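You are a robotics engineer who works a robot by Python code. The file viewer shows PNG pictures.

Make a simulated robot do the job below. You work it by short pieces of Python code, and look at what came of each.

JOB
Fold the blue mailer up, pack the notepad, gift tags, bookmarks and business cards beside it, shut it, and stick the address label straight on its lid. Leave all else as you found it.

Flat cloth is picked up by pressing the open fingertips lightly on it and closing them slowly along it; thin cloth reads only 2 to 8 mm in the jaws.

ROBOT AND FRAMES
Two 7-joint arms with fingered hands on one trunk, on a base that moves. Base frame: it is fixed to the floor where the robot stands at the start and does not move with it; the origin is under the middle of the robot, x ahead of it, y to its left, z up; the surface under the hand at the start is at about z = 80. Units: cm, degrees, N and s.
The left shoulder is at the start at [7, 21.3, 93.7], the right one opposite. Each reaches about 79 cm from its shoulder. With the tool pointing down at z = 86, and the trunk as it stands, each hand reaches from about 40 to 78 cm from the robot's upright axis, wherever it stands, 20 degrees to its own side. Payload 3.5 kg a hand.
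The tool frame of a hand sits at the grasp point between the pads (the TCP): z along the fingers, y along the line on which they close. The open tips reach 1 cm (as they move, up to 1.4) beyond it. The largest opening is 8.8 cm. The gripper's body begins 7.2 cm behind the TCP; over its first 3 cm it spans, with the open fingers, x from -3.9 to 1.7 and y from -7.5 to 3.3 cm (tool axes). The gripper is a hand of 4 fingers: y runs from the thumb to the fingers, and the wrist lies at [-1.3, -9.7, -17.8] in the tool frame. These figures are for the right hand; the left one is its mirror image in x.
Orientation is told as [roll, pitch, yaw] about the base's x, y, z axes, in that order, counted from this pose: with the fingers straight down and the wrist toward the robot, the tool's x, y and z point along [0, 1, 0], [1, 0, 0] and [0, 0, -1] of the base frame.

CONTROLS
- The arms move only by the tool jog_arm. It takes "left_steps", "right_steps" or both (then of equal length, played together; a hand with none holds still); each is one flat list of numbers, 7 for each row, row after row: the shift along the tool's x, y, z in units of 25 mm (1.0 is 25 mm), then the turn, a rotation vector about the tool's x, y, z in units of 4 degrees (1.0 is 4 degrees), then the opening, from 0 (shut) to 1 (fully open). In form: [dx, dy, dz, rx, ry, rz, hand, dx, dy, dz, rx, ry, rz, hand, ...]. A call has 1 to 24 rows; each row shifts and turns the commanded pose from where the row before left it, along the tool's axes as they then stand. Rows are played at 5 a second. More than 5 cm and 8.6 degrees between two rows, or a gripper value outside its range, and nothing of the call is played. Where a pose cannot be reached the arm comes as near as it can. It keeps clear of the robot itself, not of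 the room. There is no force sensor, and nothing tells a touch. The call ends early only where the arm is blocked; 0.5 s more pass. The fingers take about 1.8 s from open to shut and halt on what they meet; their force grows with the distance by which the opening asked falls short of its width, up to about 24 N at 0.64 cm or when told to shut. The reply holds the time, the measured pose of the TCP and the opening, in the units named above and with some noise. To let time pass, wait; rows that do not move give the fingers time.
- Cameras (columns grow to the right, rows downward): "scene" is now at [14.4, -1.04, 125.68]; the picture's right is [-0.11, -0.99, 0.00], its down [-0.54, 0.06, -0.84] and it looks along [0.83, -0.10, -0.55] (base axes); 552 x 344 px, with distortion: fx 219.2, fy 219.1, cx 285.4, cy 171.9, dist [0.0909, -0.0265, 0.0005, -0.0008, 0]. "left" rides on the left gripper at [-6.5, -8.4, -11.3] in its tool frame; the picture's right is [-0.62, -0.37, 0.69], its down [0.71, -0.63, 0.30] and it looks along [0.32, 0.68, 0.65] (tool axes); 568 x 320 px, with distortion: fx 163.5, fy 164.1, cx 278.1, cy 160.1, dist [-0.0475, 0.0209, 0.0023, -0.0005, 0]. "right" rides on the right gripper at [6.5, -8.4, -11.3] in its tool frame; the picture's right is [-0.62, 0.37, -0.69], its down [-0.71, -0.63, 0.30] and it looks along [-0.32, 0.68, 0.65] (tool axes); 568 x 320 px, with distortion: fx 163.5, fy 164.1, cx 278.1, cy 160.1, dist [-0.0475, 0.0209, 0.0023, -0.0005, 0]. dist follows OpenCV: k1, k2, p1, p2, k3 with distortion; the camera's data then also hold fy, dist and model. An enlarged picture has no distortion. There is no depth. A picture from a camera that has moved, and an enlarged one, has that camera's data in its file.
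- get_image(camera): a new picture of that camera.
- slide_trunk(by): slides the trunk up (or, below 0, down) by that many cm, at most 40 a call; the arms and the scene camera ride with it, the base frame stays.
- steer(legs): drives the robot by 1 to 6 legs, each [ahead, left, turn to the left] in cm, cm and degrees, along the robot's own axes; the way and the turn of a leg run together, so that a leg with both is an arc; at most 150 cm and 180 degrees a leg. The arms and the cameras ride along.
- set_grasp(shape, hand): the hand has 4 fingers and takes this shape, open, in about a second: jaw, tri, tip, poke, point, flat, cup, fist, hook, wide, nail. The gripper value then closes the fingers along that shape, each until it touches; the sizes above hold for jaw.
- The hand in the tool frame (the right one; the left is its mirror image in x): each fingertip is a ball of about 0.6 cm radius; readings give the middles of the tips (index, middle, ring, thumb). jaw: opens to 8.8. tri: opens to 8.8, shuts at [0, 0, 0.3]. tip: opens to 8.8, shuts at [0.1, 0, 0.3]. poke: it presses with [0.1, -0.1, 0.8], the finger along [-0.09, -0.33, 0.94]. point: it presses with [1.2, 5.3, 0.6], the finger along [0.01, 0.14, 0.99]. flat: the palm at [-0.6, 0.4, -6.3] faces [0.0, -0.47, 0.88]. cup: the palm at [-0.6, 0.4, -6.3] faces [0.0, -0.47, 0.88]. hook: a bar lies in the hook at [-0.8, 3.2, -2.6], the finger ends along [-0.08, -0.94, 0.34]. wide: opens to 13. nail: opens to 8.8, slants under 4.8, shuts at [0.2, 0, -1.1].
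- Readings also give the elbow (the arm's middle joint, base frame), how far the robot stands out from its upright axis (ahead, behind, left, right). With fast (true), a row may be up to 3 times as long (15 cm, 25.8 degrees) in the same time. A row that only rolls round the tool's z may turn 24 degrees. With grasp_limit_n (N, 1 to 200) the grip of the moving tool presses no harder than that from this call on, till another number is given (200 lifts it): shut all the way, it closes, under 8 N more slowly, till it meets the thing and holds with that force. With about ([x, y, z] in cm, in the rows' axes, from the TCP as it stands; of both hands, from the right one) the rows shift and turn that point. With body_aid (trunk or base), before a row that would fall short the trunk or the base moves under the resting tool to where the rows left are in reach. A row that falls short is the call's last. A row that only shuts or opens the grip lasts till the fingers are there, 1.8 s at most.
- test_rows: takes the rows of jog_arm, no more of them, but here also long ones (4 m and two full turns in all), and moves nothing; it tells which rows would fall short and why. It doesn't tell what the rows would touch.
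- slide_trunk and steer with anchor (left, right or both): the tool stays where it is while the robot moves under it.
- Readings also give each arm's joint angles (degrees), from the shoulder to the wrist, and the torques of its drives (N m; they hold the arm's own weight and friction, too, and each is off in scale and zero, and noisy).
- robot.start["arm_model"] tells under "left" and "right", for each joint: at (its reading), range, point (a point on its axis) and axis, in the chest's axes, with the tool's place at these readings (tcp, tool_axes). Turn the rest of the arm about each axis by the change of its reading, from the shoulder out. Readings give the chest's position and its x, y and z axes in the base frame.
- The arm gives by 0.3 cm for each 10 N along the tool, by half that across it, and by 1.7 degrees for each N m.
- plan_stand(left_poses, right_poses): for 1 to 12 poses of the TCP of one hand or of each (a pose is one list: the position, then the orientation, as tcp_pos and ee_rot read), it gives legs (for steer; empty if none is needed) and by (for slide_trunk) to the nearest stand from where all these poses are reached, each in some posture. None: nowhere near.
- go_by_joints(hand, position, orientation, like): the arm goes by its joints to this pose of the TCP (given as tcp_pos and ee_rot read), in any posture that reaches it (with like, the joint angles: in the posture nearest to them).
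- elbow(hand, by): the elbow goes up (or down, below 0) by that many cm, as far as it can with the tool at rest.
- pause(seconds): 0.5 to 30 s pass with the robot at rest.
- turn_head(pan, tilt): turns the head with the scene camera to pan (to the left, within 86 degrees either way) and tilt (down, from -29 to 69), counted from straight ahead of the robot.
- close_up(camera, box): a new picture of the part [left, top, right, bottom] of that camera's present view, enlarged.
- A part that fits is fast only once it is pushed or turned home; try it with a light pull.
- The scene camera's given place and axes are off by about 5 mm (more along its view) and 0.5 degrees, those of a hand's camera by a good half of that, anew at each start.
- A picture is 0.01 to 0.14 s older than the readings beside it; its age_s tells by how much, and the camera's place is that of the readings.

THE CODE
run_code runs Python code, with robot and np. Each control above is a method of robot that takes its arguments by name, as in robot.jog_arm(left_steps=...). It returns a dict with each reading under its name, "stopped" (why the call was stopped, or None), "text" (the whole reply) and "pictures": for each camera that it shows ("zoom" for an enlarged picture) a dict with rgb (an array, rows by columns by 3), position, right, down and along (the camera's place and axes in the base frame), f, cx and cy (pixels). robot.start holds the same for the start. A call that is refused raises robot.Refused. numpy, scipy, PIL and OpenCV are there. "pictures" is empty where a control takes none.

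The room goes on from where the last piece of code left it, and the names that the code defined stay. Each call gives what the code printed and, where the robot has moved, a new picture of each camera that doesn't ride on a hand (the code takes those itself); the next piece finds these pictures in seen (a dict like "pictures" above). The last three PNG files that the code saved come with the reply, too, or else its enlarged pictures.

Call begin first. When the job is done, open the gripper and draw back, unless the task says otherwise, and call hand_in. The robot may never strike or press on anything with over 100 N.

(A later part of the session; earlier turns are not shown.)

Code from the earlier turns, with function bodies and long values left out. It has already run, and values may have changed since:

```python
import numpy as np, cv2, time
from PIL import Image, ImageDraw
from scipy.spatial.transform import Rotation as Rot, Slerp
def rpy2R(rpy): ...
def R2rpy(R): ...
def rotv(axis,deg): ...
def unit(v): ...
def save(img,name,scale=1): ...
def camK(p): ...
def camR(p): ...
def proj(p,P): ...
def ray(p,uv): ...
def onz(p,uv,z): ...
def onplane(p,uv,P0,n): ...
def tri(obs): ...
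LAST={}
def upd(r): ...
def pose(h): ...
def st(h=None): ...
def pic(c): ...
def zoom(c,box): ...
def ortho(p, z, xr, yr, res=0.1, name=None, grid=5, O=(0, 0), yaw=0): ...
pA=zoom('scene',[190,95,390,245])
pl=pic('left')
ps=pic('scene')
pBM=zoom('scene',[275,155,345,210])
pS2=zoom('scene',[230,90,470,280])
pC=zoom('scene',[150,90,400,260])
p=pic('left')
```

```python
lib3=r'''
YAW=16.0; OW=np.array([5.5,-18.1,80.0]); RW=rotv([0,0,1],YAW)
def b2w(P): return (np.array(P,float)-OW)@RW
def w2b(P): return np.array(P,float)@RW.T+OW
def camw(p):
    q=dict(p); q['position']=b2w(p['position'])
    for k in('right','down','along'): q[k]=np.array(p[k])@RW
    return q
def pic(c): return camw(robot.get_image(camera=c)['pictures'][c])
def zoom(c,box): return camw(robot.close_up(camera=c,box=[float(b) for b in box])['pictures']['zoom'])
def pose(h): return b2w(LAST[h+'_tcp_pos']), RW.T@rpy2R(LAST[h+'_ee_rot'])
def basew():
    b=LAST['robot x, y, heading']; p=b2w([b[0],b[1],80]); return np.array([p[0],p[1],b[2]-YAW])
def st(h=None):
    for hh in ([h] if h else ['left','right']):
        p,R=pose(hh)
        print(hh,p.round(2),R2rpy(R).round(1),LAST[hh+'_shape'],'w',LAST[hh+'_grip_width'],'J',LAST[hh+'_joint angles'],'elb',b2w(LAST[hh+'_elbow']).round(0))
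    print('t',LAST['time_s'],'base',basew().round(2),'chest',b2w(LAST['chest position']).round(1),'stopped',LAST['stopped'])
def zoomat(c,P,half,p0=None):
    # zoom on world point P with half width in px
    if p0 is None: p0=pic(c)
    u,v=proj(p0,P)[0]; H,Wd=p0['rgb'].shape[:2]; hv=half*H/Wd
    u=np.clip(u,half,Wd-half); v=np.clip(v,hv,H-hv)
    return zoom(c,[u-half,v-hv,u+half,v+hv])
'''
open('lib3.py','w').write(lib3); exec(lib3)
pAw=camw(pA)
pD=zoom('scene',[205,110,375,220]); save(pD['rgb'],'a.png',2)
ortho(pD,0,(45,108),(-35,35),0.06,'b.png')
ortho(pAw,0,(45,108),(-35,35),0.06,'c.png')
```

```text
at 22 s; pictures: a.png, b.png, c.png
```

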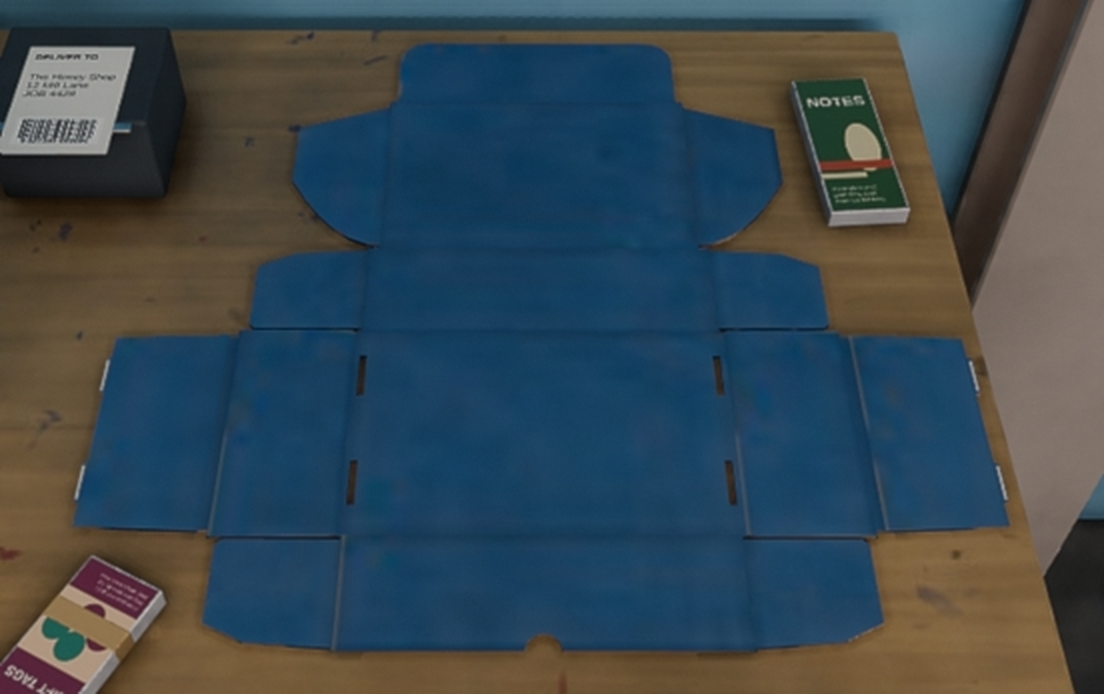

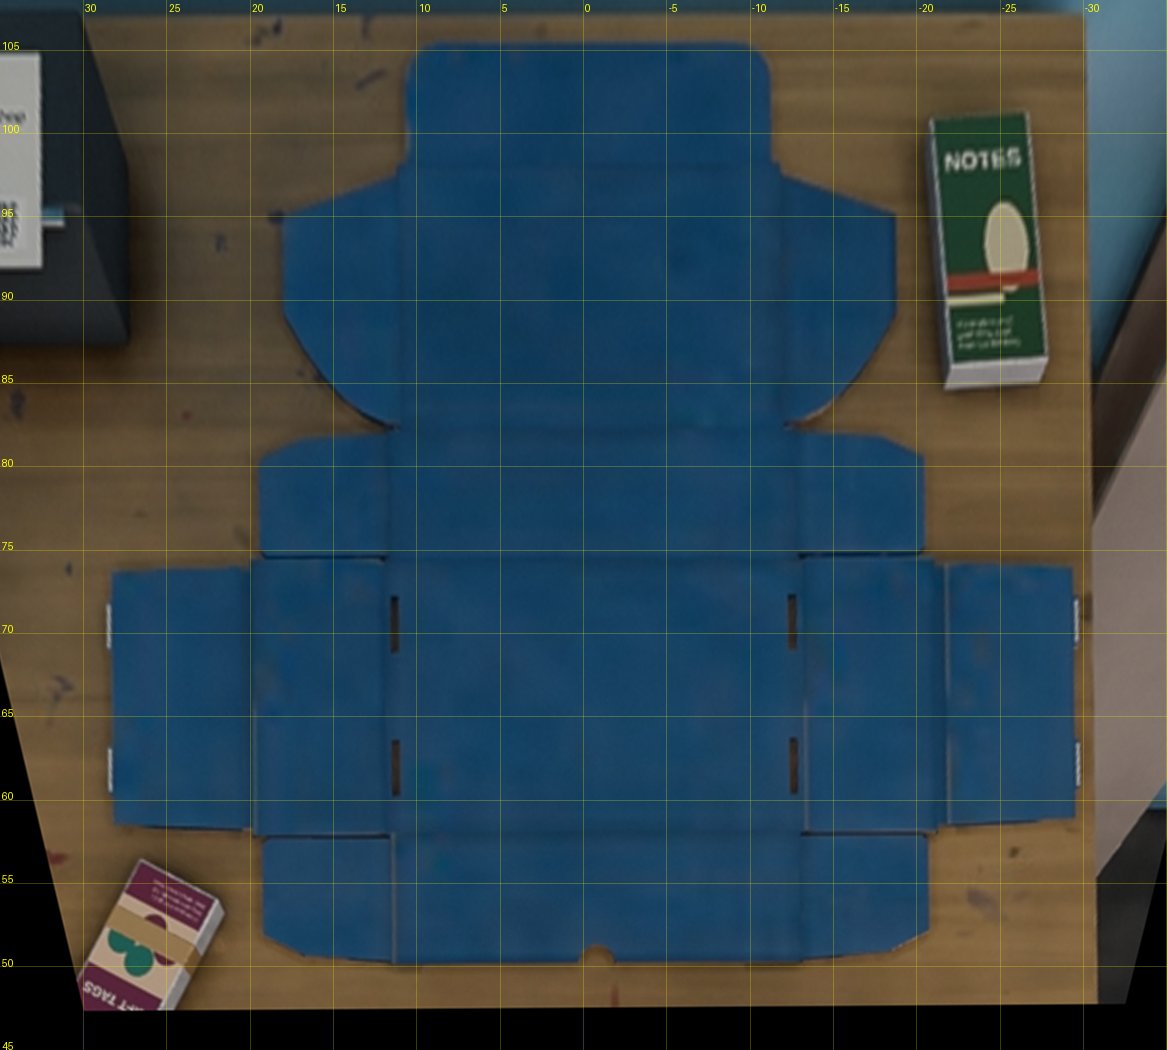

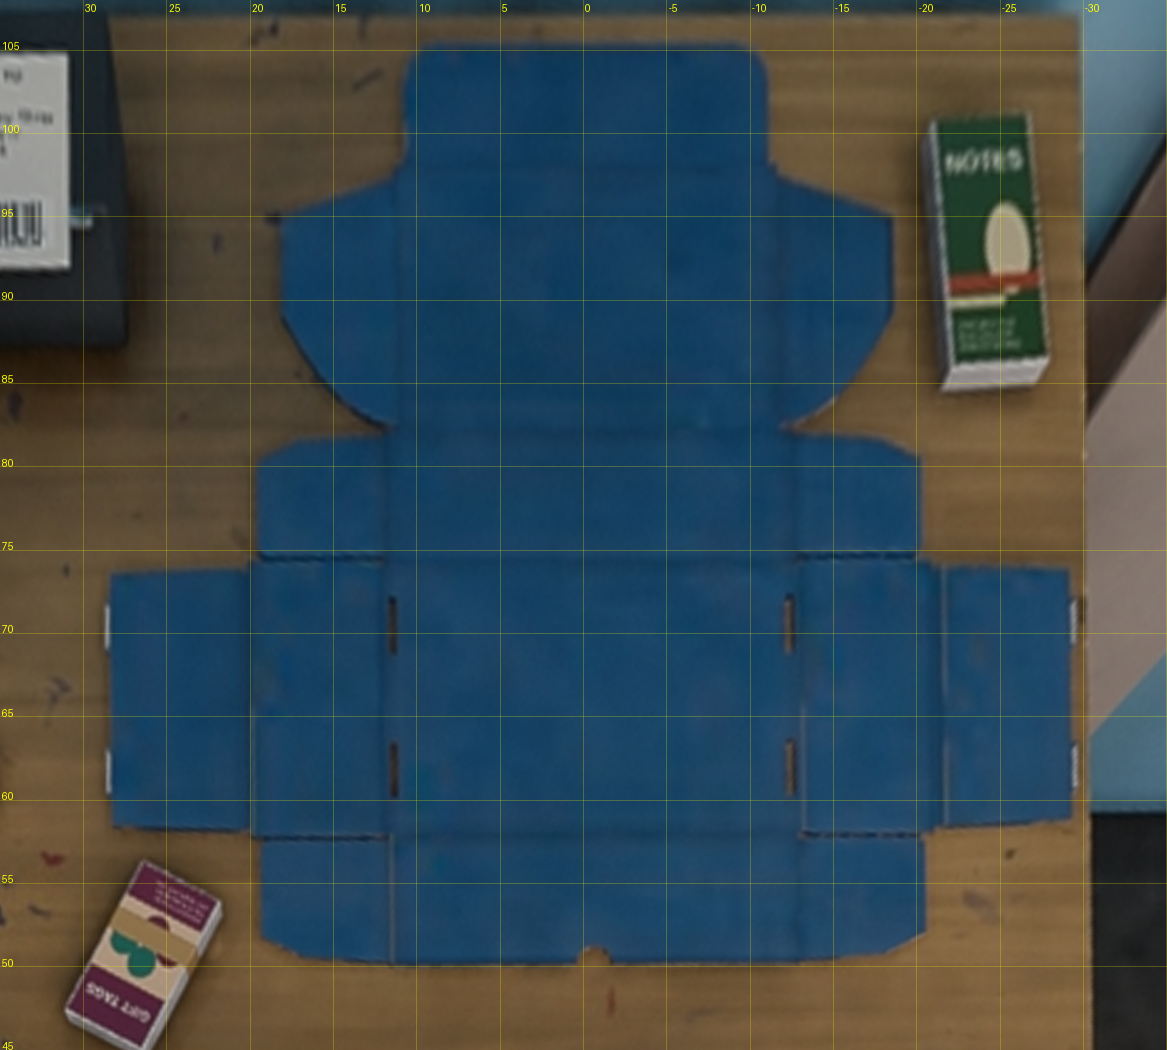

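```python
lib4=r'''
CMD={}; GRIP={'left':1.0,'right':1.0}
def sync(h=None):
    for hh in ([h] if h else ['left','right']): CMD[hh]=pose(hh)
def ang(Ra,Rb): return np.degrees(np.linalg.norm(Rot.from_matrix(Ra.T@Rb).as_rotvec()))
def seg(a,b,step=2.0,astep=6.0,n=None):
    # a,b = (p,R,g)
    if n is None: n=max(1,int(np.ceil(max(np.linalg.norm(np.array(b[0])-a[0])/step,ang(a[1],b[1])/astep)-1e-6)))
    rv=Rot.from_matrix(a[1].T@b[1]).as_rotvec()
    return [(np.array(a[0])+(np.array(b[0],float)-a[0])*k/n, a[1]@Rot.from_rotvec(rv*k/n).as_matrix(), a[2]+(b[2]-a[2])*k/n) for k in range(1,n+1)]
def cur(h): return (CMD[h][0].copy(),CMD[h][1].copy(),GRIP[h])
def path(h,wps,step=2.0,astep=6.0,start=None):
    a=start or cur(h); out=[]
    for w in wps:
        w=list(w)+[None]*(3-len(w))
        b=(a[0] if w[0] is None else np.array(w[0],float), a[1] if w[1] is None else w[1], a[2] if w[2] is None else w[2])
        out+=seg(a,b,step,astep); a=b
    return out
def rows(a,L):
    out=[];p,R=a[0],a[1]
    for (q,S,g) in L:
        out+=list(R.T@(q-p)/2.5)+list(np.degrees(Rot.from_matrix(R.T@S).as_rotvec())/4)+[float(np.clip(g,0,1))]
        p,R=q,S
    return [float(x) for x in out]
def play(left=None,right=None,quiet=False,**kw):
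    D={h:list(L) for h,L in(('left',left),('right',right)) if L}
    n=max(len(L) for L in D.values())
    for h in D: D[h]+=[D[h][-1]]*(n-len(D[h]))
    for i in range(0,n,24):
        args={h+'_steps':rows(CMD[h],D[h][i:i+24]) for h in D}
        r=upd(robot.jog_arm(**args,**kw))
        for h in D:
            e=D[h][i:i+24][-1]; CMD[h]=(e[0].copy(),e[1].copy()); GRIP[h]=e[2]
        extra=[l for l in r['text'].split('\n') if l.split(':')[0] not in r]
        if extra and not quiet: print('NOTE',extra)
        if r['stopped']:
            print('STOPPED',r['stopped']); 
            for h in D: print(h,'cmd',CMD[h][0],'meas',pose(h)[0]); sync(h)
            return False
    if not quiet:
        for h in D:
            p,R=pose(h); print(h,'at',p.round(2),'err',(p-CMD[h][0]).round(2),'aerr %.1f'%ang(R,CMD[h][1]),'w',LAST[h+'_grip_width'],'J',LAST[h+'_joint angles'])
    return True
def go(h,*wps,step=2.5,astep=7.0,**kw):
    return play(**{h:path(h,wps,step,astep)},**kw)
def test(h,*wps):
    a=cur(h);L=[]
    for w in wps:
        w=list(w)+[None]*(3-len(w))
        a=(a[0] if w[0] is None else np.array(w[0],float), a[1] if w[1] is None else w[1], a[2] if w[2] is None else w[2]);L.append(a)
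    r=robot.test_rows(**{h+'_steps':rows(CMD[h],L)})
    return r['text']
def gbj(h,p,R,like=None):
    kw={} if like is None else {'like':[float(x) for x in like]}
    r=upd(robot.go_by_joints(hand=h,position=[float(x) for x in w2b(p)],orientation=[float(x) for x in R2rpy(RW@R)],**kw)); sync(h); st(h); return r
def shape(h,s):
    r=upd(robot.set_grasp(shape=s,hand=h)); GRIP[h]=1.0; return r
def tips(h):
    p,R=pose(h); return p+np.array(LAST[h+'_fingertips'])@R.T
AM=robot.start['arm_model']
def fk(h,q,full=False):
    m=AM[h]; R=np.eye(3); t=np.zeros(3); pts=[];axs=[]
    for i in range(7):
        a=np.array(m['axis'][i]);c=np.array(m['point'][i])
        pts.append(R@c+t);axs.append(R@a)
        Ri=Rot.from_rotvec(a/np.linalg.norm(a)*np.radians(q[i]-m['at'][i])).as_matrix()
        t=t+R@(c-Ri@c); R=R@Ri
    p=R@np.array(m['tcp'])+t; Rt=R@np.array(m['tool_axes']).T
    return (p,Rt,np.array(pts),np.array(axs)) if full else (p,Rt)
def chestw():
    return b2w(LAST['chest position']), RW.T@np.array(LAST['chest axes']).T
def ik(h,p,R,q0=None,chest=None,iters=80):
    c,C=chest if chest is not None else chestw()
    pc=C.T@(np.array(p)-c);Rc=C.T@R
    q=np.array(q0 if q0 is not None else LAST[h+'_joint angles'],float); rg=np.array(AM[h]['range'])
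    lo,hi=rg[:,0]+1,rg[:,1]-1; q=np.clip(q,lo,hi)
    for it in range(iters):
        pp,RR,pts,axs=fk(h,q,True)
        e=np.r_[pc-pp,20*Rot.from_matrix(Rc@RR.T).as_rotvec()]
        if np.linalg.norm(e)<0.02: break
        J=np.r_[np.cross(axs,pp-pts).T,20*axs.T]
        free=np.ones(7,bool)
        for _ in range(3):
            Jf=J*free; dq=np.degrees(Jf.T@np.linalg.solve(Jf@Jf.T+1.0*np.eye(6),e))
            bad=((q<=lo+1e-6)&(dq<0))|((q>=hi-1e-6)&(dq>0))
            if not bad.any(): break
            free&=~bad
        m=np.abs(dq).max()
        if m>15: dq*=15/m
        q=np.clip(q+dq,lo,hi)
    return q,float(np.linalg.norm(e)),pts@C.T+c
'''
open('lib4.py','w').write(lib4); exec(lib4)
sync()
for h in ['left','right']:
    p,R=fk(h,LAST[h+'_joint angles']); c,C=chestw(); print(C@p+c,pose(h)[0],ang(C@R,pose(h)[1]))
print(test('right',([50,-5,40],rpy2R([0,0,60]))))
go('right',([52,-6,42],rpy2R([0,0,70])))
st()
```

```text
[42.4  18.68 46.53] [42.5  18.63 46.39] 0.2884561048880802
[ 44.3  -17.84  48.37] [ 44.55 -17.89  48.2 ] 0.1409424366800677
every row is in reach
right fingertips at the last pose, as now bent (base frame): [[55.5, -4.3, 119.9], [56.8, -4.5, 119.8], [58.2, -4.9, 120.1], [53.6, -14.0, 120.0]]
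right at [51.79 -5.98 42.09] err [-0.21  0.02  0.09] aerr 0.2 w 8.75 J [138.0, 26.9, 56.4, 87.1, 34.8, -43.7, -75.1]
left [42.52 18.64 46.38] [0.2 0.1 0.3] jaw w 8.77 J [170.1, 36.4, 50.2, 120.3, 63.3, -23.3, -12.6] elb [13. 37. 68.]
right [51.79 -5.98 42.09] [ 0.1  0.2 70. ] jaw w 8.75 J [138.0, 26.9, 56.4, 87.1, 34.8, -43.7, -75.1] elb [ 27. -32.  63.]
t 24.7 base [ 0.01 -0.02  0.1 ] chest [ 0.1  0.1 43.4] stopped None
at 25 s; pictures: scene
```

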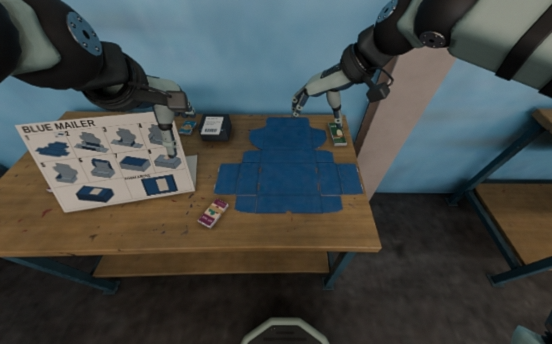

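```python
go('right',([42,0,52],rpy2R([0,0,90])))
upd(robot.turn_head(pan=-5,tilt=30))
ps=pic('scene')
ims=[]
for s,g in [('jaw',1),('jaw',0),('tip',0),('nail',1),('nail',0.3),('nail',0),('poke',1),('point',1),('flat',1),('wide',1),('hook',1),('fist',1)]:
    if LAST['right_shape']!=s: shape('right',s)
    if g!=1: go('right',(None,None,g),quiet=True)
    print(s,g,LAST['right_fingertips'],LAST['right_grip_width'])
    z=zoomat('scene',[42,-3,57],95,ps)
    I=Image.fromarray(z['rgb']); ImageDraw.Draw(I).text((5,5),f'{s} {g}',fill=(255,255,0)); ims.append(np.array(I))
for k in range(3):
    save(np.vstack([np.hstack(ims[4*k:4*k+2]),np.hstack(ims[4*k+2:4*k+4])]),f's{k}.png')
```

```text
right at [41.61 -0.06 52.13] err [-0.39 -0.06  0.13] aerr 0.2 w 8.75 J [148.4, 22.9, 65.4, 87.4, 33.1, -61.1, -74.0]
jaw 1 [[0.5, 4.92, 0.22], [-0.87, 4.98, 0.33], [-2.3, 5.0, -0.01], [-0.04, -4.98, 0.09]] 8.75
jaw 0 [[0.48, 0.26, 0.4], [-0.93, 0.23, 0.33], [-2.34, 0.29, 0.0], [-0.02, -0.59, 0.29]] 0.01
tip 0 [[-0.12, 4.39, 0.43], [-0.83, -0.25, -3.88], [-2.05, -0.58, -4.63], [0.02, -1.03, 0.31]] 4.42
nail 1 [[0.05, 4.47, 0.36], [-0.83, -0.25, -3.88], [-2.05, -0.58, -4.63], [-0.03, -4.9, 0.23]] 7.91
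nail 0.3 [[0.19, 1.83, -1.14], [-0.69, -0.37, -3.96], [-2.05, -0.58, -4.63], [0.05, -1.96, -1.18]] 2.64
nail 0 [[0.37, 0.31, -0.93], [-0.73, -0.31, -3.99], [-2.07, -0.63, -4.75], [0.2, -0.52, -1.2]] 0.0
poke 1 [[0.18, 0.29, 0.31], [-0.8, -0.31, -3.67], [-2.09, -0.48, -4.21], [0.99, 0.16, -3.18]] 0.0
point 1 [[1.34, 5.44, -0.04], [-0.92, -0.57, -4.28], [-2.09, -0.81, -4.83], [1.6, 2.71, -2.3]] 0.0
flat 1 [[0.98, 7.93, -1.84], [-0.88, 8.2, -0.9], [-2.74, 7.39, -1.19], [3.61, 4.67, -4.03]] 0.0
wide 1 [[0.5, 7.02, -1.31], [-0.91, 7.15, -1.2], [-2.29, 7.42, -1.52], [0.79, -6.17, -0.77]] 10.91
hook 1 [[0.73, 2.9, -1.38], [-0.87, 3.26, -0.6], [-2.34, 2.87, -1.16], [4.21, 4.14, -3.45]] 4.02
fist 1 [[0.59, -0.48, -4.68], [-0.74, -0.54, -4.51], [-2.15, -0.92, -4.91], [1.78, 1.84, -1.68]] 0.0
at 53 s; pictures: scene, s0.png, s1.png, s2.png
```

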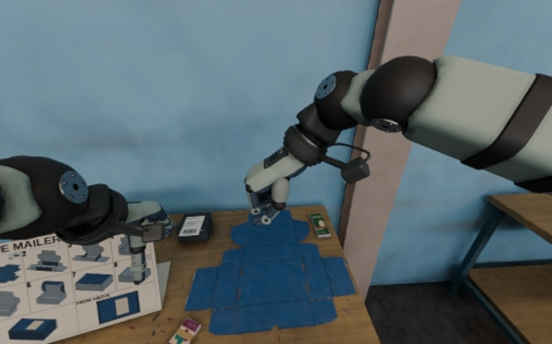

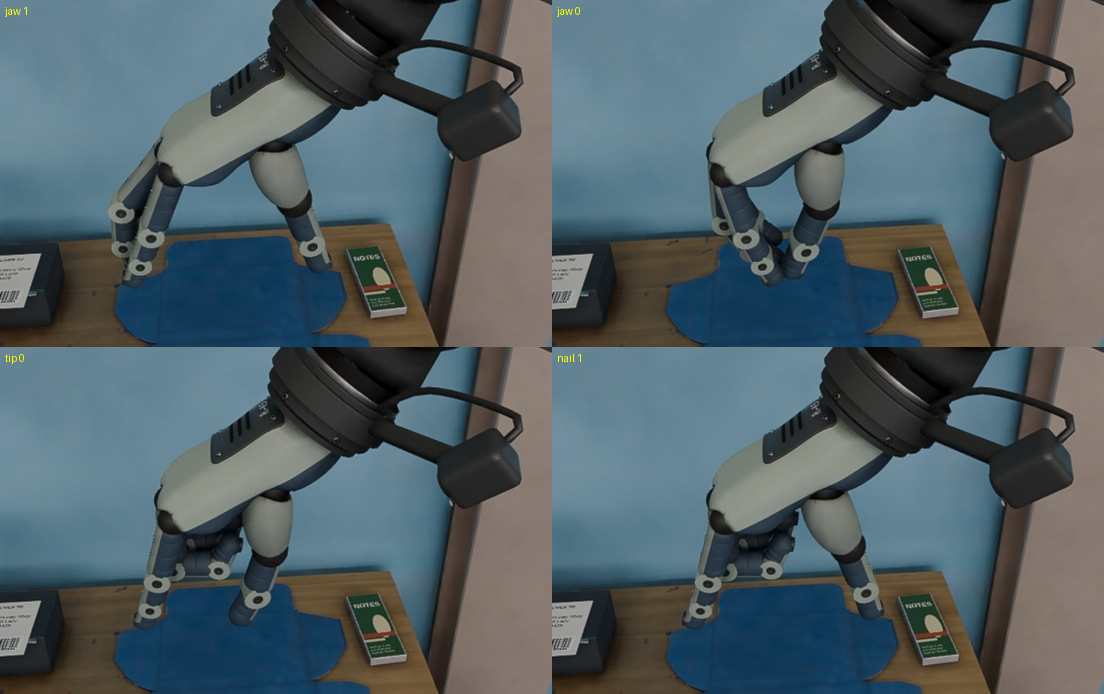

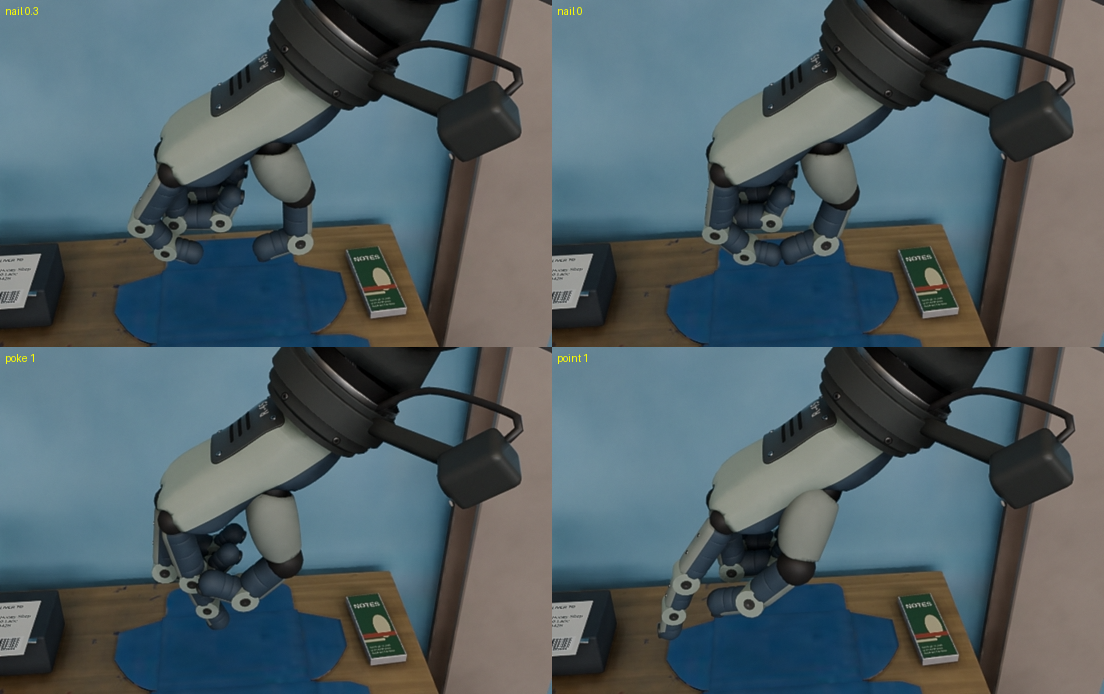

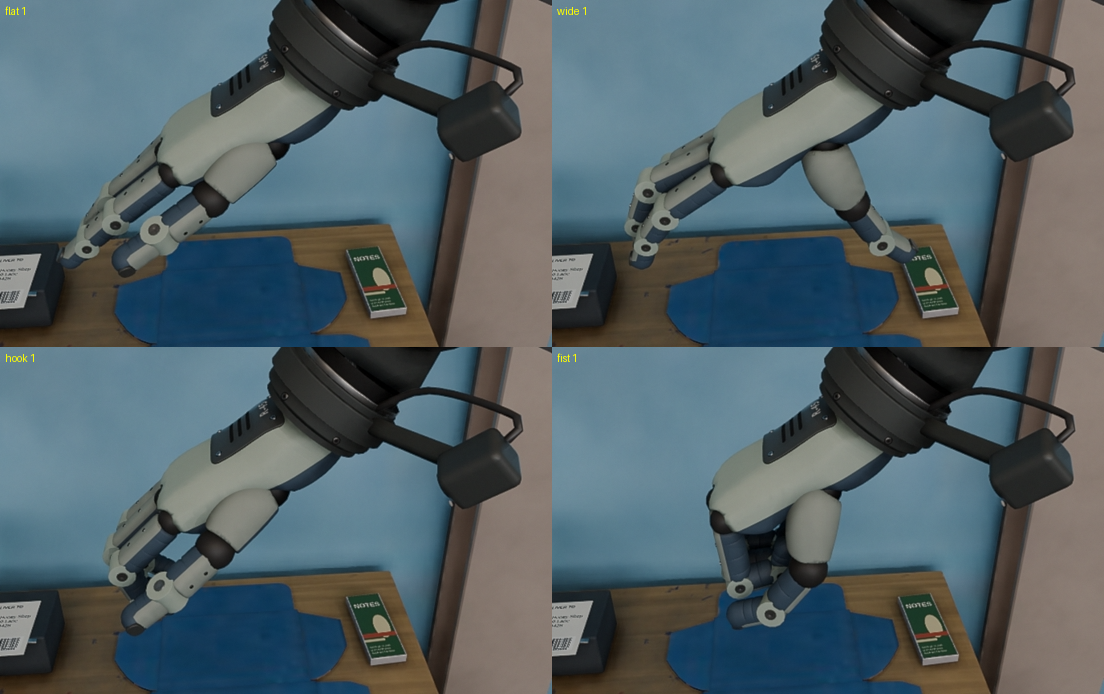

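```python
shape('right','jaw')
upd(robot.slide_trunk(by=-15)); sync()
upd(robot.turn_head(pan=0,tilt=48))
print(test('right',([45,-8,5],rpy2R([0,0,20]))))
go('right',([45,-8,20],rpy2R([0,0,20])),([45,-8,4],None))
st()
pr=pic('right'); save(pr['rgb'],'a.png',2)
z=zoomat('right',[52,0,0],110,pr); save(z['rgb'],'b.png',2)
z=zoomat('right',[62,18,0],70,pr); save(z['rgb'],'c.png',2)
```

```text
every row is in reach
right fingertips at the last pose, as now bent (base frame): [[54.8, -10.2, 84.7], [55.7, -11.5, 84.6], [56.5, -12.4, 84.9], [47.0, -16.6, 84.8]]
right at [44.9  -8.32  3.86] err [-0.1  -0.32 -0.14] aerr 0.4 w 8.11 J [122.6, 26.2, 48.4, 127.0, 41.7, 26.3, -18.8]
left [42.49 18.74 31.45] [0.  0.1 0.3] jaw w 8.77 J [170.1, 36.3, 50.3, 120.2, 63.3, -23.3, -12.6] elb [13. 37. 53.]
right [44.9  -8.32  3.86] [-0.1  0.2 20.3] jaw w 8.11 J [122.6, 26.2, 48.4, 127.0, 41.7, 26.3, -18.8] elb [ 31. -33.  42.]
t 62.5 base [ 0.01 -0.02  0.1 ] chest [ 0.3  0.  28.4] stopped None
at 65 s; pictures: scene, a.png, b.png, c.png
```

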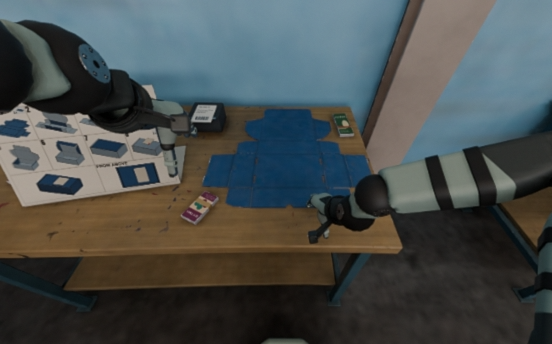

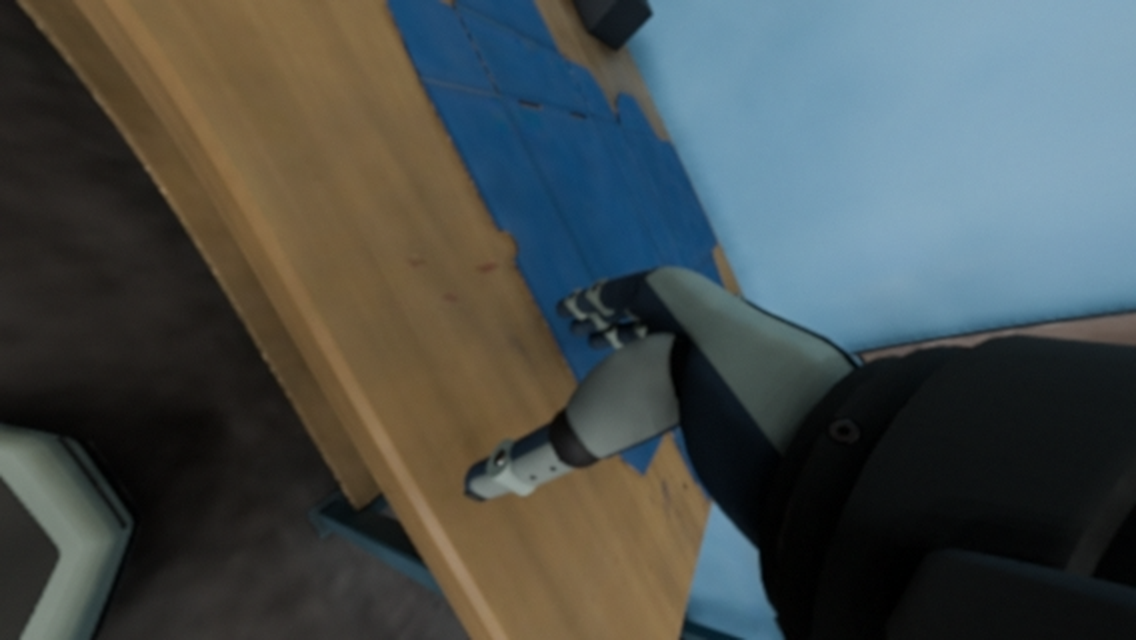

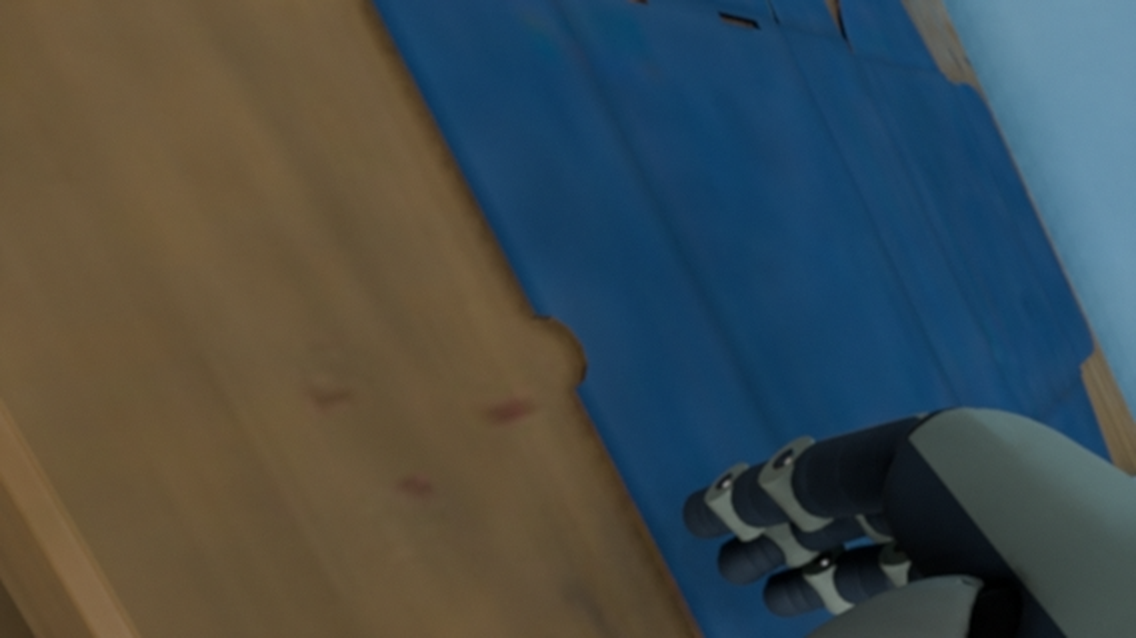

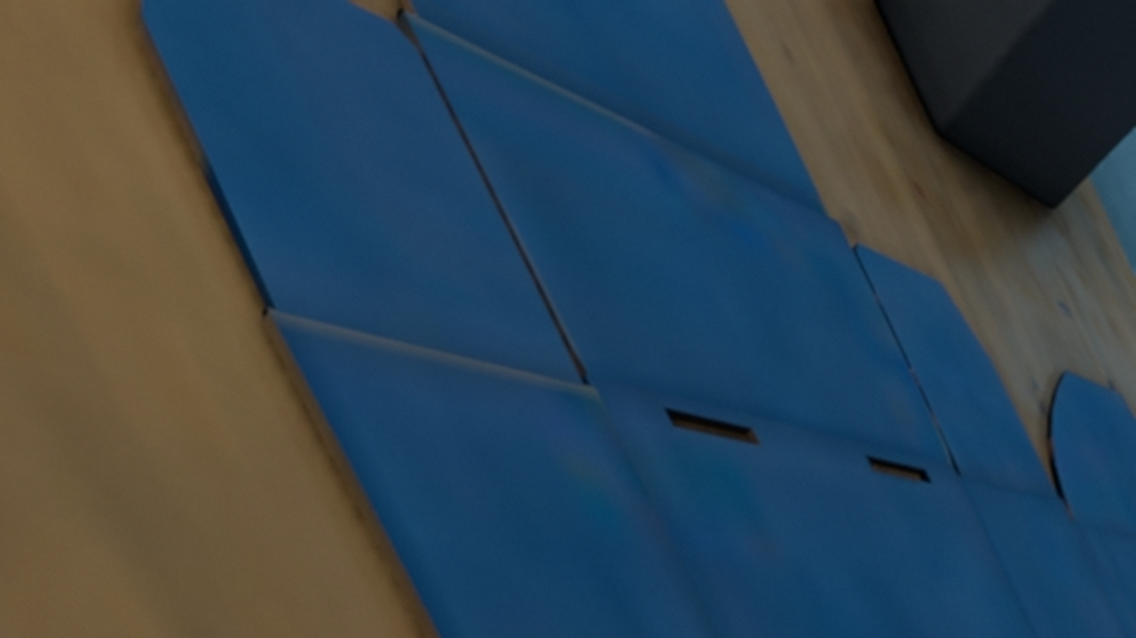

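```python
lib5=r'''
def virt(p,target,f=None,size=(900,640),up=(0,0,1)):
    a=unit(np.array(target,float)-p['position']); r=unit(np.cross(a,up)); d=np.cross(a,r)
    W_,H_=size
    if f is None: f=p['f']*2
    q=dict(position=p['position'],right=r,down=d,along=a,f=f,cx=W_/2,cy=H_/2)
    U,V=np.meshgrid(np.arange(W_),np.arange(H_))
    D=a+((U.ravel()-W_/2)/f)[:,None]*r+((V.ravel()-H_/2)/f)[:,None]*d
    uv=proj(p,p['position']+D).astype(np.float32); uv[(D@p['along'])<0.05]=-10
    q['rgb']=cv2.remap(np.ascontiguousarray(p['rgb']).astype(np.uint8),uv[:,0].reshape(U.shape),uv[:,1].reshape(U.shape),cv2.INTER_CUBIC)
    return q
def up2(p,s=2):
    q=dict(p); im=Image.fromarray(p['rgb']); q['rgb']=np.array(im.resize((int(im.width*s),int(im.height*s)),Image.LANCZOS))
    q['f']=p['f']*s; q['cx']=(p['cx']+.5)*s-.5; q['cy']=(p['cy']+.5)*s-.5
    if 'fy' in p: q['fy']=p['fy']*s
    return q
def bright(a,g=0.75): return (255*(np.asarray(a)/255.)**g).astype(np.uint8)
def view(c,P,cm,name=None,g=0.75):
    # enlarged view about world point P, half width cm
    p0=pic(c); dist=np.linalg.norm(np.array(P)-p0['position'])
    P=np.array(P,float)
    if c=='scene':
        uv=proj(p0,[P,P+p0['right']*cm]); half=max(30,min(275,np.linalg.norm(uv[1]-uv[0])))
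        q=up2(zoomat(c,P,half,p0))
    else:
        v=virt(p0,P,f=450*dist/cm,size=(8,8))
        cs=[P+v['right']*cm*i+v['down']*cm*.71*j for i in(-1,0,1) for j in(-1,0,1)]
        uv=proj(p0,cs); H_,W_=p0['rgb'].shape[:2]
        box=[max(0,uv[:,0].min()),max(0,uv[:,1].min()),min(W_,uv[:,0].max()),min(H_,uv[:,1].max())]
        try: z=zoom(c,box) if (box[3]-box[1])<260 else p0
        except Exception as e: z=p0
        q=virt(z,P,f=450*dist/cm)
    if name: save(bright(q['rgb'],g),name)
    return q
def draw(q,lines,name,g=0.75,col=(255,255,0)):
    I=Image.fromarray(bright(q['rgb'],g)); d=ImageDraw.Draw(I)
    for L in lines:
        uv=proj(q,L)
        if len(uv)==1: u,v=uv[0]; d.ellipse([u-3,v-3,u+3,v+3],outline=col)
        else: d.line([tuple(x) for x in uv],fill=col)
    I.save(name)
'''
open('lib5.py','w').write(lib5); exec(lib5)
go('right',([45,-20,25],rpy2R([0,0,0])))
g1=view('scene',[50,26,1],12,'a.png')
g2=view('left',[50,26,1],10,'b.png')
n1=view('scene',[93,-24,1],14,'c.png')
```

```text
right at [ 45.1  -20.02  24.82] err [ 0.1  -0.02 -0.18] aerr 0.5 w 8.11 J [158.2, 42.3, 51.6, 123.8, 64.4, -10.3, -13.8]
at 74 s; pictures: scene, a.png, b.png, c.png
```

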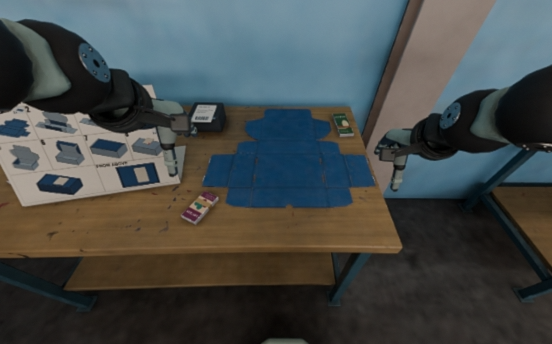

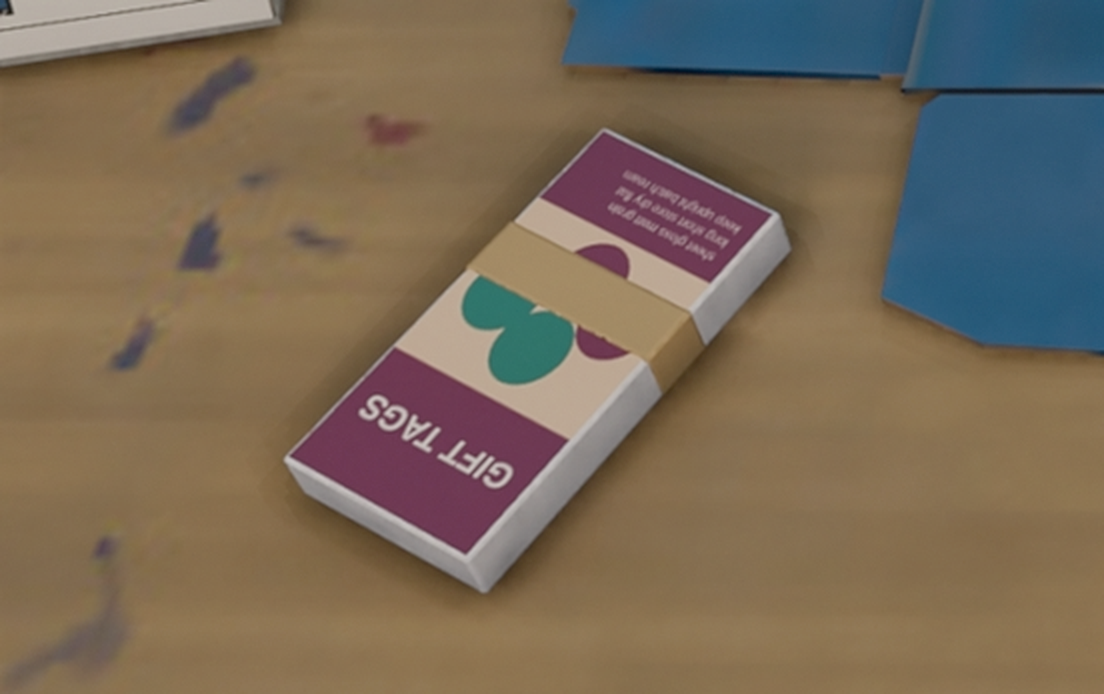

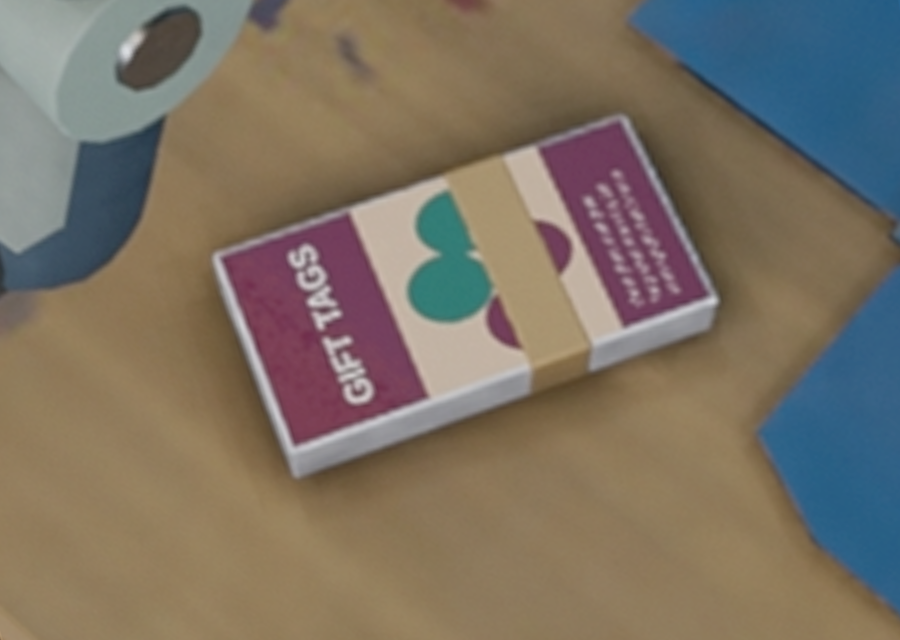

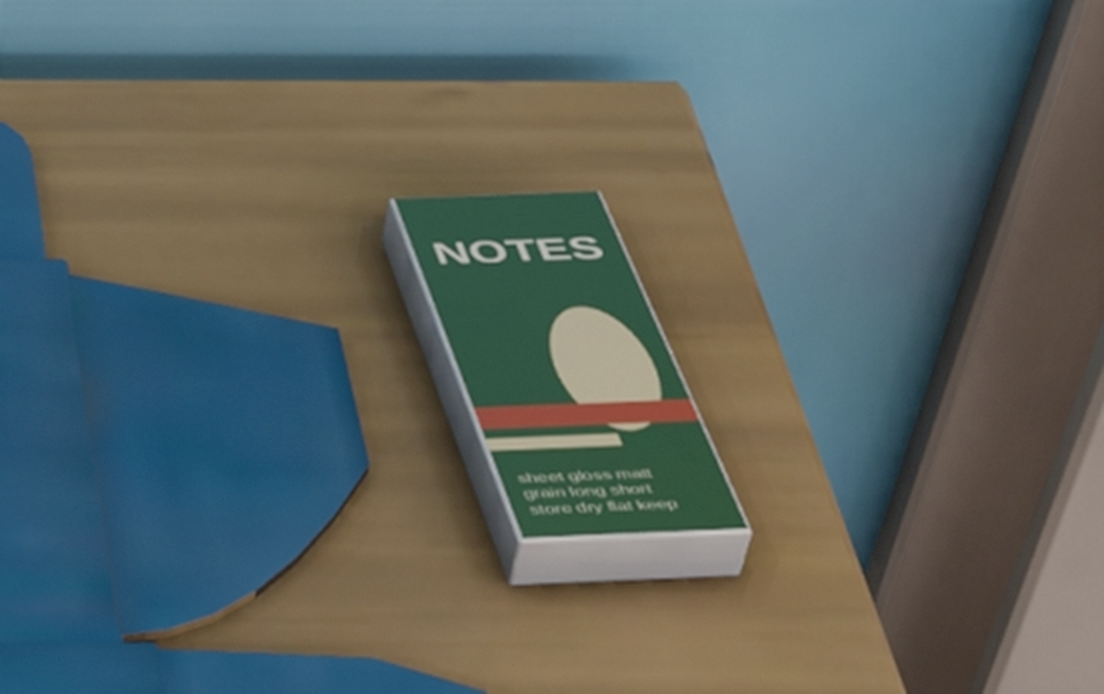

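```python
A=[(604,128),(779,213),(469,556),(285,459),(485,593),(791,248)]
B=[(626,115),(718,299),(293,449),(213,258),(297,478),(712,328)]
for a,b in zip(A,B): print(tri([(g1,a),(g2,b)]))
def height(p,top,bot,z0=0):
    b=onz(p,bot,z0)[0]; d=ray(p,top)[0]; c=p['position']
    t=((b-c)[:2]@d[:2])/(d[:2]@d[:2]); return (c+d*t)[2]
def pack(p,tops,top,bot):
    h=height(p,top,bot); C=onz(p,tops,h); print('h %.2f'%h,'c',C.mean(0),'sides',np.linalg.norm(C-np.roll(C,1,0),axis=1))
    d=(C[0]+C[1]-C[2]-C[3]); print(C,'yaw',np.degrees(np.arctan2(d[1],d[0]))); return C
pack(g1,A[:4],A[2],A[4]); pack(g2,B[:4],B[2],B[4])
pack(n1,[(391,198),(600,191),(752,530),(521,540)],(521,540),(511,585))
pack(up2(camw(pBM)) if False else up2(camw(pBM)) ,[(375,197),(518,180),(612,488),(455,507)],(455,507),(456,534)) if False else None
pb=up2(pBM) if abs(pBM['position'][2]-72)<5 else up2(camw(pBM)); print(pb['position'])
pack(pb,[(375,197),(518,180),(612,488),(455,507)],(455,507),(456,534))
ps=pic('scene')
print('edge',onz(ps,[(401,246),(100,249),(352,107)],0))
print('board',onz(ps,[(181,181),(20,206),(185,151)],0))
```

```text
(array([58.63, 27.69, -2.51]), [0.08, 0.08])
(array([55.65, 22.56, -1.84]), [0.1, 0.1])
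(array([46.03, 27.23, -1.18]), [0.03, 0.03])
(array([48.4 , 32.  , -1.16]), [0.05, 0.05])
(array([45.92, 27.21, -2.58]), [0.03, 0.03])
(array([55.49, 22.49, -3.05]), [0.12, 0.12])
h 1.44 c [50.09 25.97  1.44] sides [9.91 5.12 9.82 5.07]
[[55.63 25.95  1.44]
 [53.27 21.4   1.44]
 [44.59 26.    1.44]
 [46.86 30.54  1.44]] yaw -27.754451488097654
h 1.59 c [50.8  26.25  1.59] sides [10.05  5.12  9.91  5.01]
[[56.43 26.21  1.59]
 [54.03 21.69  1.59]
 [45.27 26.31  1.59]
 [47.49 30.8   1.59]] yaw -27.46264485067927
h 1.38 c [ 91.99 -23.92   1.38] sides [14.53  5.66 14.47  5.67]
[[ 99.03 -20.5    1.38]
 [ 99.4  -26.15   1.38]
 [ 84.97 -27.34   1.38]
 [ 84.55 -21.68   1.38]] yaw 4.689275065198663
[ 12.86 102.16  72.83]
h 1.48 c [65.05 84.72  1.48] sides [12.71  4.94 12.76  4.96]
[[71.47 87.11  1.48]
 [71.36 82.18  1.48]
 [58.6  82.32  1.48]
 [58.77 87.27  1.48]] yaw -0.6778949064922157
edge [[ 38.78 -30.59   0.  ]
 [ 37.97  48.29   0.  ]
 [106.54 -30.86   0.  ]]
board [[60.76 35.47 -0.  ]
 [51.24 77.93  0.  ]
 [75.51 38.68  0.  ]]
at 76 s; pictures: none, as the robot has not moved
```

```python
shape('right','poke')
go('right',([44,-20,2.2],rpy2R([0,0,0])))
for k in range(9):
    p=CMD['right'][0].copy(); p[2]-=0.2
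    go('right',(p,),quiet=True)
    t=tips('right')[0]
    print('cmd %.2f'%p[2],pose('right')[0],'tip',t,LAST['right_fingertips'][0],LAST['right_joint torques'])
    if k>1 and (t[2]-(p[2]-0.31))>e0+0.3: break
    if k==0: e0=t[2]-(p[2]-0.31)
go('right',([44,-20,5],))
```

```text
right at [ 44.13 -20.39   2.07] err [ 0.13 -0.39 -0.13] aerr 0.4 w 0.02 J [124.7, 42.8, 39.5, 132.7, 47.8, 33.6, -12.6]
cmd 2.00 [ 44.07 -20.32   1.9 ] tip [ 43.94 -20.17   1.71] [0.15, -0.12, 0.19] [11.55, -3.75, 4.89, -1.48, -0.19, 0.31, 0.0]
cmd 1.80 [ 44.2  -20.21   1.73] tip [ 44.08 -20.06   1.54] [0.15, -0.12, 0.19] [11.53, -3.27, 4.84, -1.56, -0.18, 0.32, 0.01]
cmd 1.60 [ 44.03 -20.22   1.6 ] tip [ 43.91 -20.07   1.41] [0.15, -0.12, 0.19] [11.68, -3.83, 4.77, -1.63, -0.2, 0.3, 0.0]
cmd 1.40 [ 44.07 -20.17   1.28] tip [ 43.95 -20.02   1.09] [0.15, -0.12, 0.19] [11.65, -3.8, 4.87, -1.35, -0.17, 0.3, 0.04]
cmd 1.20 [ 44.09 -20.33   1.22] tip [ 43.97 -20.18   1.03] [0.15, -0.12, 0.19] [11.51, -3.28, 4.79, -1.48, -0.2, 0.31, 0.02]
cmd 1.00 [ 44.07 -20.25   0.94] tip [ 43.95 -20.1    0.75] [0.15, -0.12, 0.19] [11.67, -3.33, 4.88, -1.35, -0.19, 0.31, 0.02]
cmd 0.80 [ 44.09 -20.29   0.86] tip [ 43.96 -20.14   0.67] [0.15, -0.12, 0.19] [11.14, -2.76, 4.31, -0.96, -0.15, 0.09, -0.01]
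cmd 0.60 [ 44.12 -20.27   0.83] tip [ 43.93 -20.03   0.59] [0.24, -0.19, 0.24] [8.9, -4.18, 3.88, -0.26, -0.37, -0.2, 0.0]
cmd 0.40 [ 44.18 -20.19   0.85] tip [ 43.99 -19.85   0.6 ] [0.34, -0.19, 0.25] [6.97, -4.66, 3.13, 0.9, -0.37, -0.68, 0.11]
right at [ 43.83 -20.33   4.94] err [-0.17 -0.33 -0.06] aerr 0.4 w 0.02 J [129.8, 43.2, 41.2, 134.4, 51.5, 28.8, -9.9]
at 88 s; pictures: scene
```

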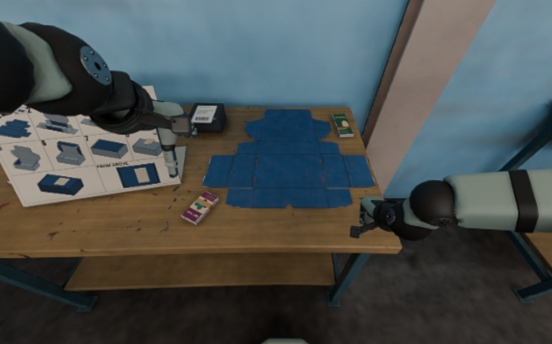

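```python
FE=np.array([[70.5,11.3,.1],[62,11.3,.1],[70.7,-12.5,.1],[62,-12.6,.1],[50.8,-0.8,.15],[58.6,28.2,.15],[73.6,28.2,.15],[58.9,-29.5,.15],[51.8,19.2,.15],[52.2,-20.7,.15],[56.5,32,0],[54,-23.8,0],[80.8,19.4,.15],[80.8,-20.4,.15],[95,18,.15],[95,-18.7,.15],[48.3,-1.9,0]])
def patch(p,F,half,res=0.04):
    n=int(half/res); s=np.arange(-n,n+1)*res
    X,Y=np.meshgrid(F[0]+s,F[1]+s,indexing='ij')
    uv=proj(p,np.c_[X.ravel(),Y.ravel(),np.full(X.size,F[2])]).astype(np.float32)
    return cv2.remap(np.ascontiguousarray(p['rgb']).astype(np.float32),uv[:,0].reshape(X.shape),uv[:,1].reshape(X.shape),cv2.INTER_CUBIC)
def feat(a):
    a=cv2.GaussianBlur(a,(0,0),2.0); return np.dstack([np.log(a[...,0]+8),np.log(a[...,2]+8)]).astype(np.float32)
def grab(c):
    p0=pic(c); out={}; H_,W_=p0['rgb'].shape[:2]
    for i,F in enumerate(FE):
        cs=[F+[a,b,0] for a in(-3.3,3.3) for b in(-3.3,3.3)]
        if min((np.array(cs)-p0['position'])@p0['along'])<3: continue
        uv=proj(p0,cs); m=uv.mean(0)
        if uv.min()<2 or uv[:,0].max()>W_-2 or uv[:,1].max()>H_-2: continue
        hv=max(27,(uv[:,1].max()-uv[:,1].min())/2+3); hu=max(45,(uv[:,0].max()-uv[:,0].min())/2+3)
        try: out[i]=zoom(c,[max(0,m[0]-hu),max(0,m[1]-hv),min(W_,m[0]+hu),min(H_,m[1]+hv)])
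        except Exception as e: print(e)
    return out
go('right',([45,-25,30],rpy2R([0,0,0])))
shape('right','fist')
ref=grab('scene'); TM={i:feat(patch(p,FE[i],1.8)) for i,p in ref.items()}
OBS=[]
def collect(c,G=None):
    G=G or grab(c); n=0
    for i,p in G.items():
        if i not in TM: continue
        S=cv2.matchTemplate(feat(patch(p,FE[i],3.2)),TM[i],cv2.TM_CCOEFF_NORMED)
        _,mx,_,loc=cv2.minMaxLoc(S); o=(np.array(loc[::-1])-(S.shape[0]-1)/2)*0.04
        if mx>0.85:
            X=FE[i]+[o[0],o[1],0]; d=camR(p)@unit(X-p['position'])
            OBS.append((c,i,p['position'],camR(p),d)); n+=1
    print(c,len(G),n)
collect('scene',ref)
for P,rpy in [([45,-15,18],[0,0,-20]),([52,-8,16],[0,0,60]),([55,-20,14],[0,10,30]),([55,5,18],[0,10,-30])]:
    go('right',(P,rpy2R(rpy)),quiet=True); robot.pause(seconds=0.5); collect('right')
go('right',([45,-25,30],rpy2R([0,0,0])))
```

```text
right at [ 45.16 -24.96  29.91] err [ 0.16  0.04 -0.09] aerr 0.3 w 0.02 J [164.8, 47.2, 49.5, 115.2, 69.8, -17.9, -27.8]
scene 17 17
right 9 7
right 14 13
right 11 7
right 13 9
right at [ 46.5  -26.7   29.65] err [ 1.5  -1.7  -0.35] aerr 3.1 w 0.02 J [163.1, 49.3, 48.4, 111.4, 68.7, -17.4, -35.3]
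at 108 s; pictures: scene, 172_zoom.png, 173_zoom.png, 174_zoom.png
```

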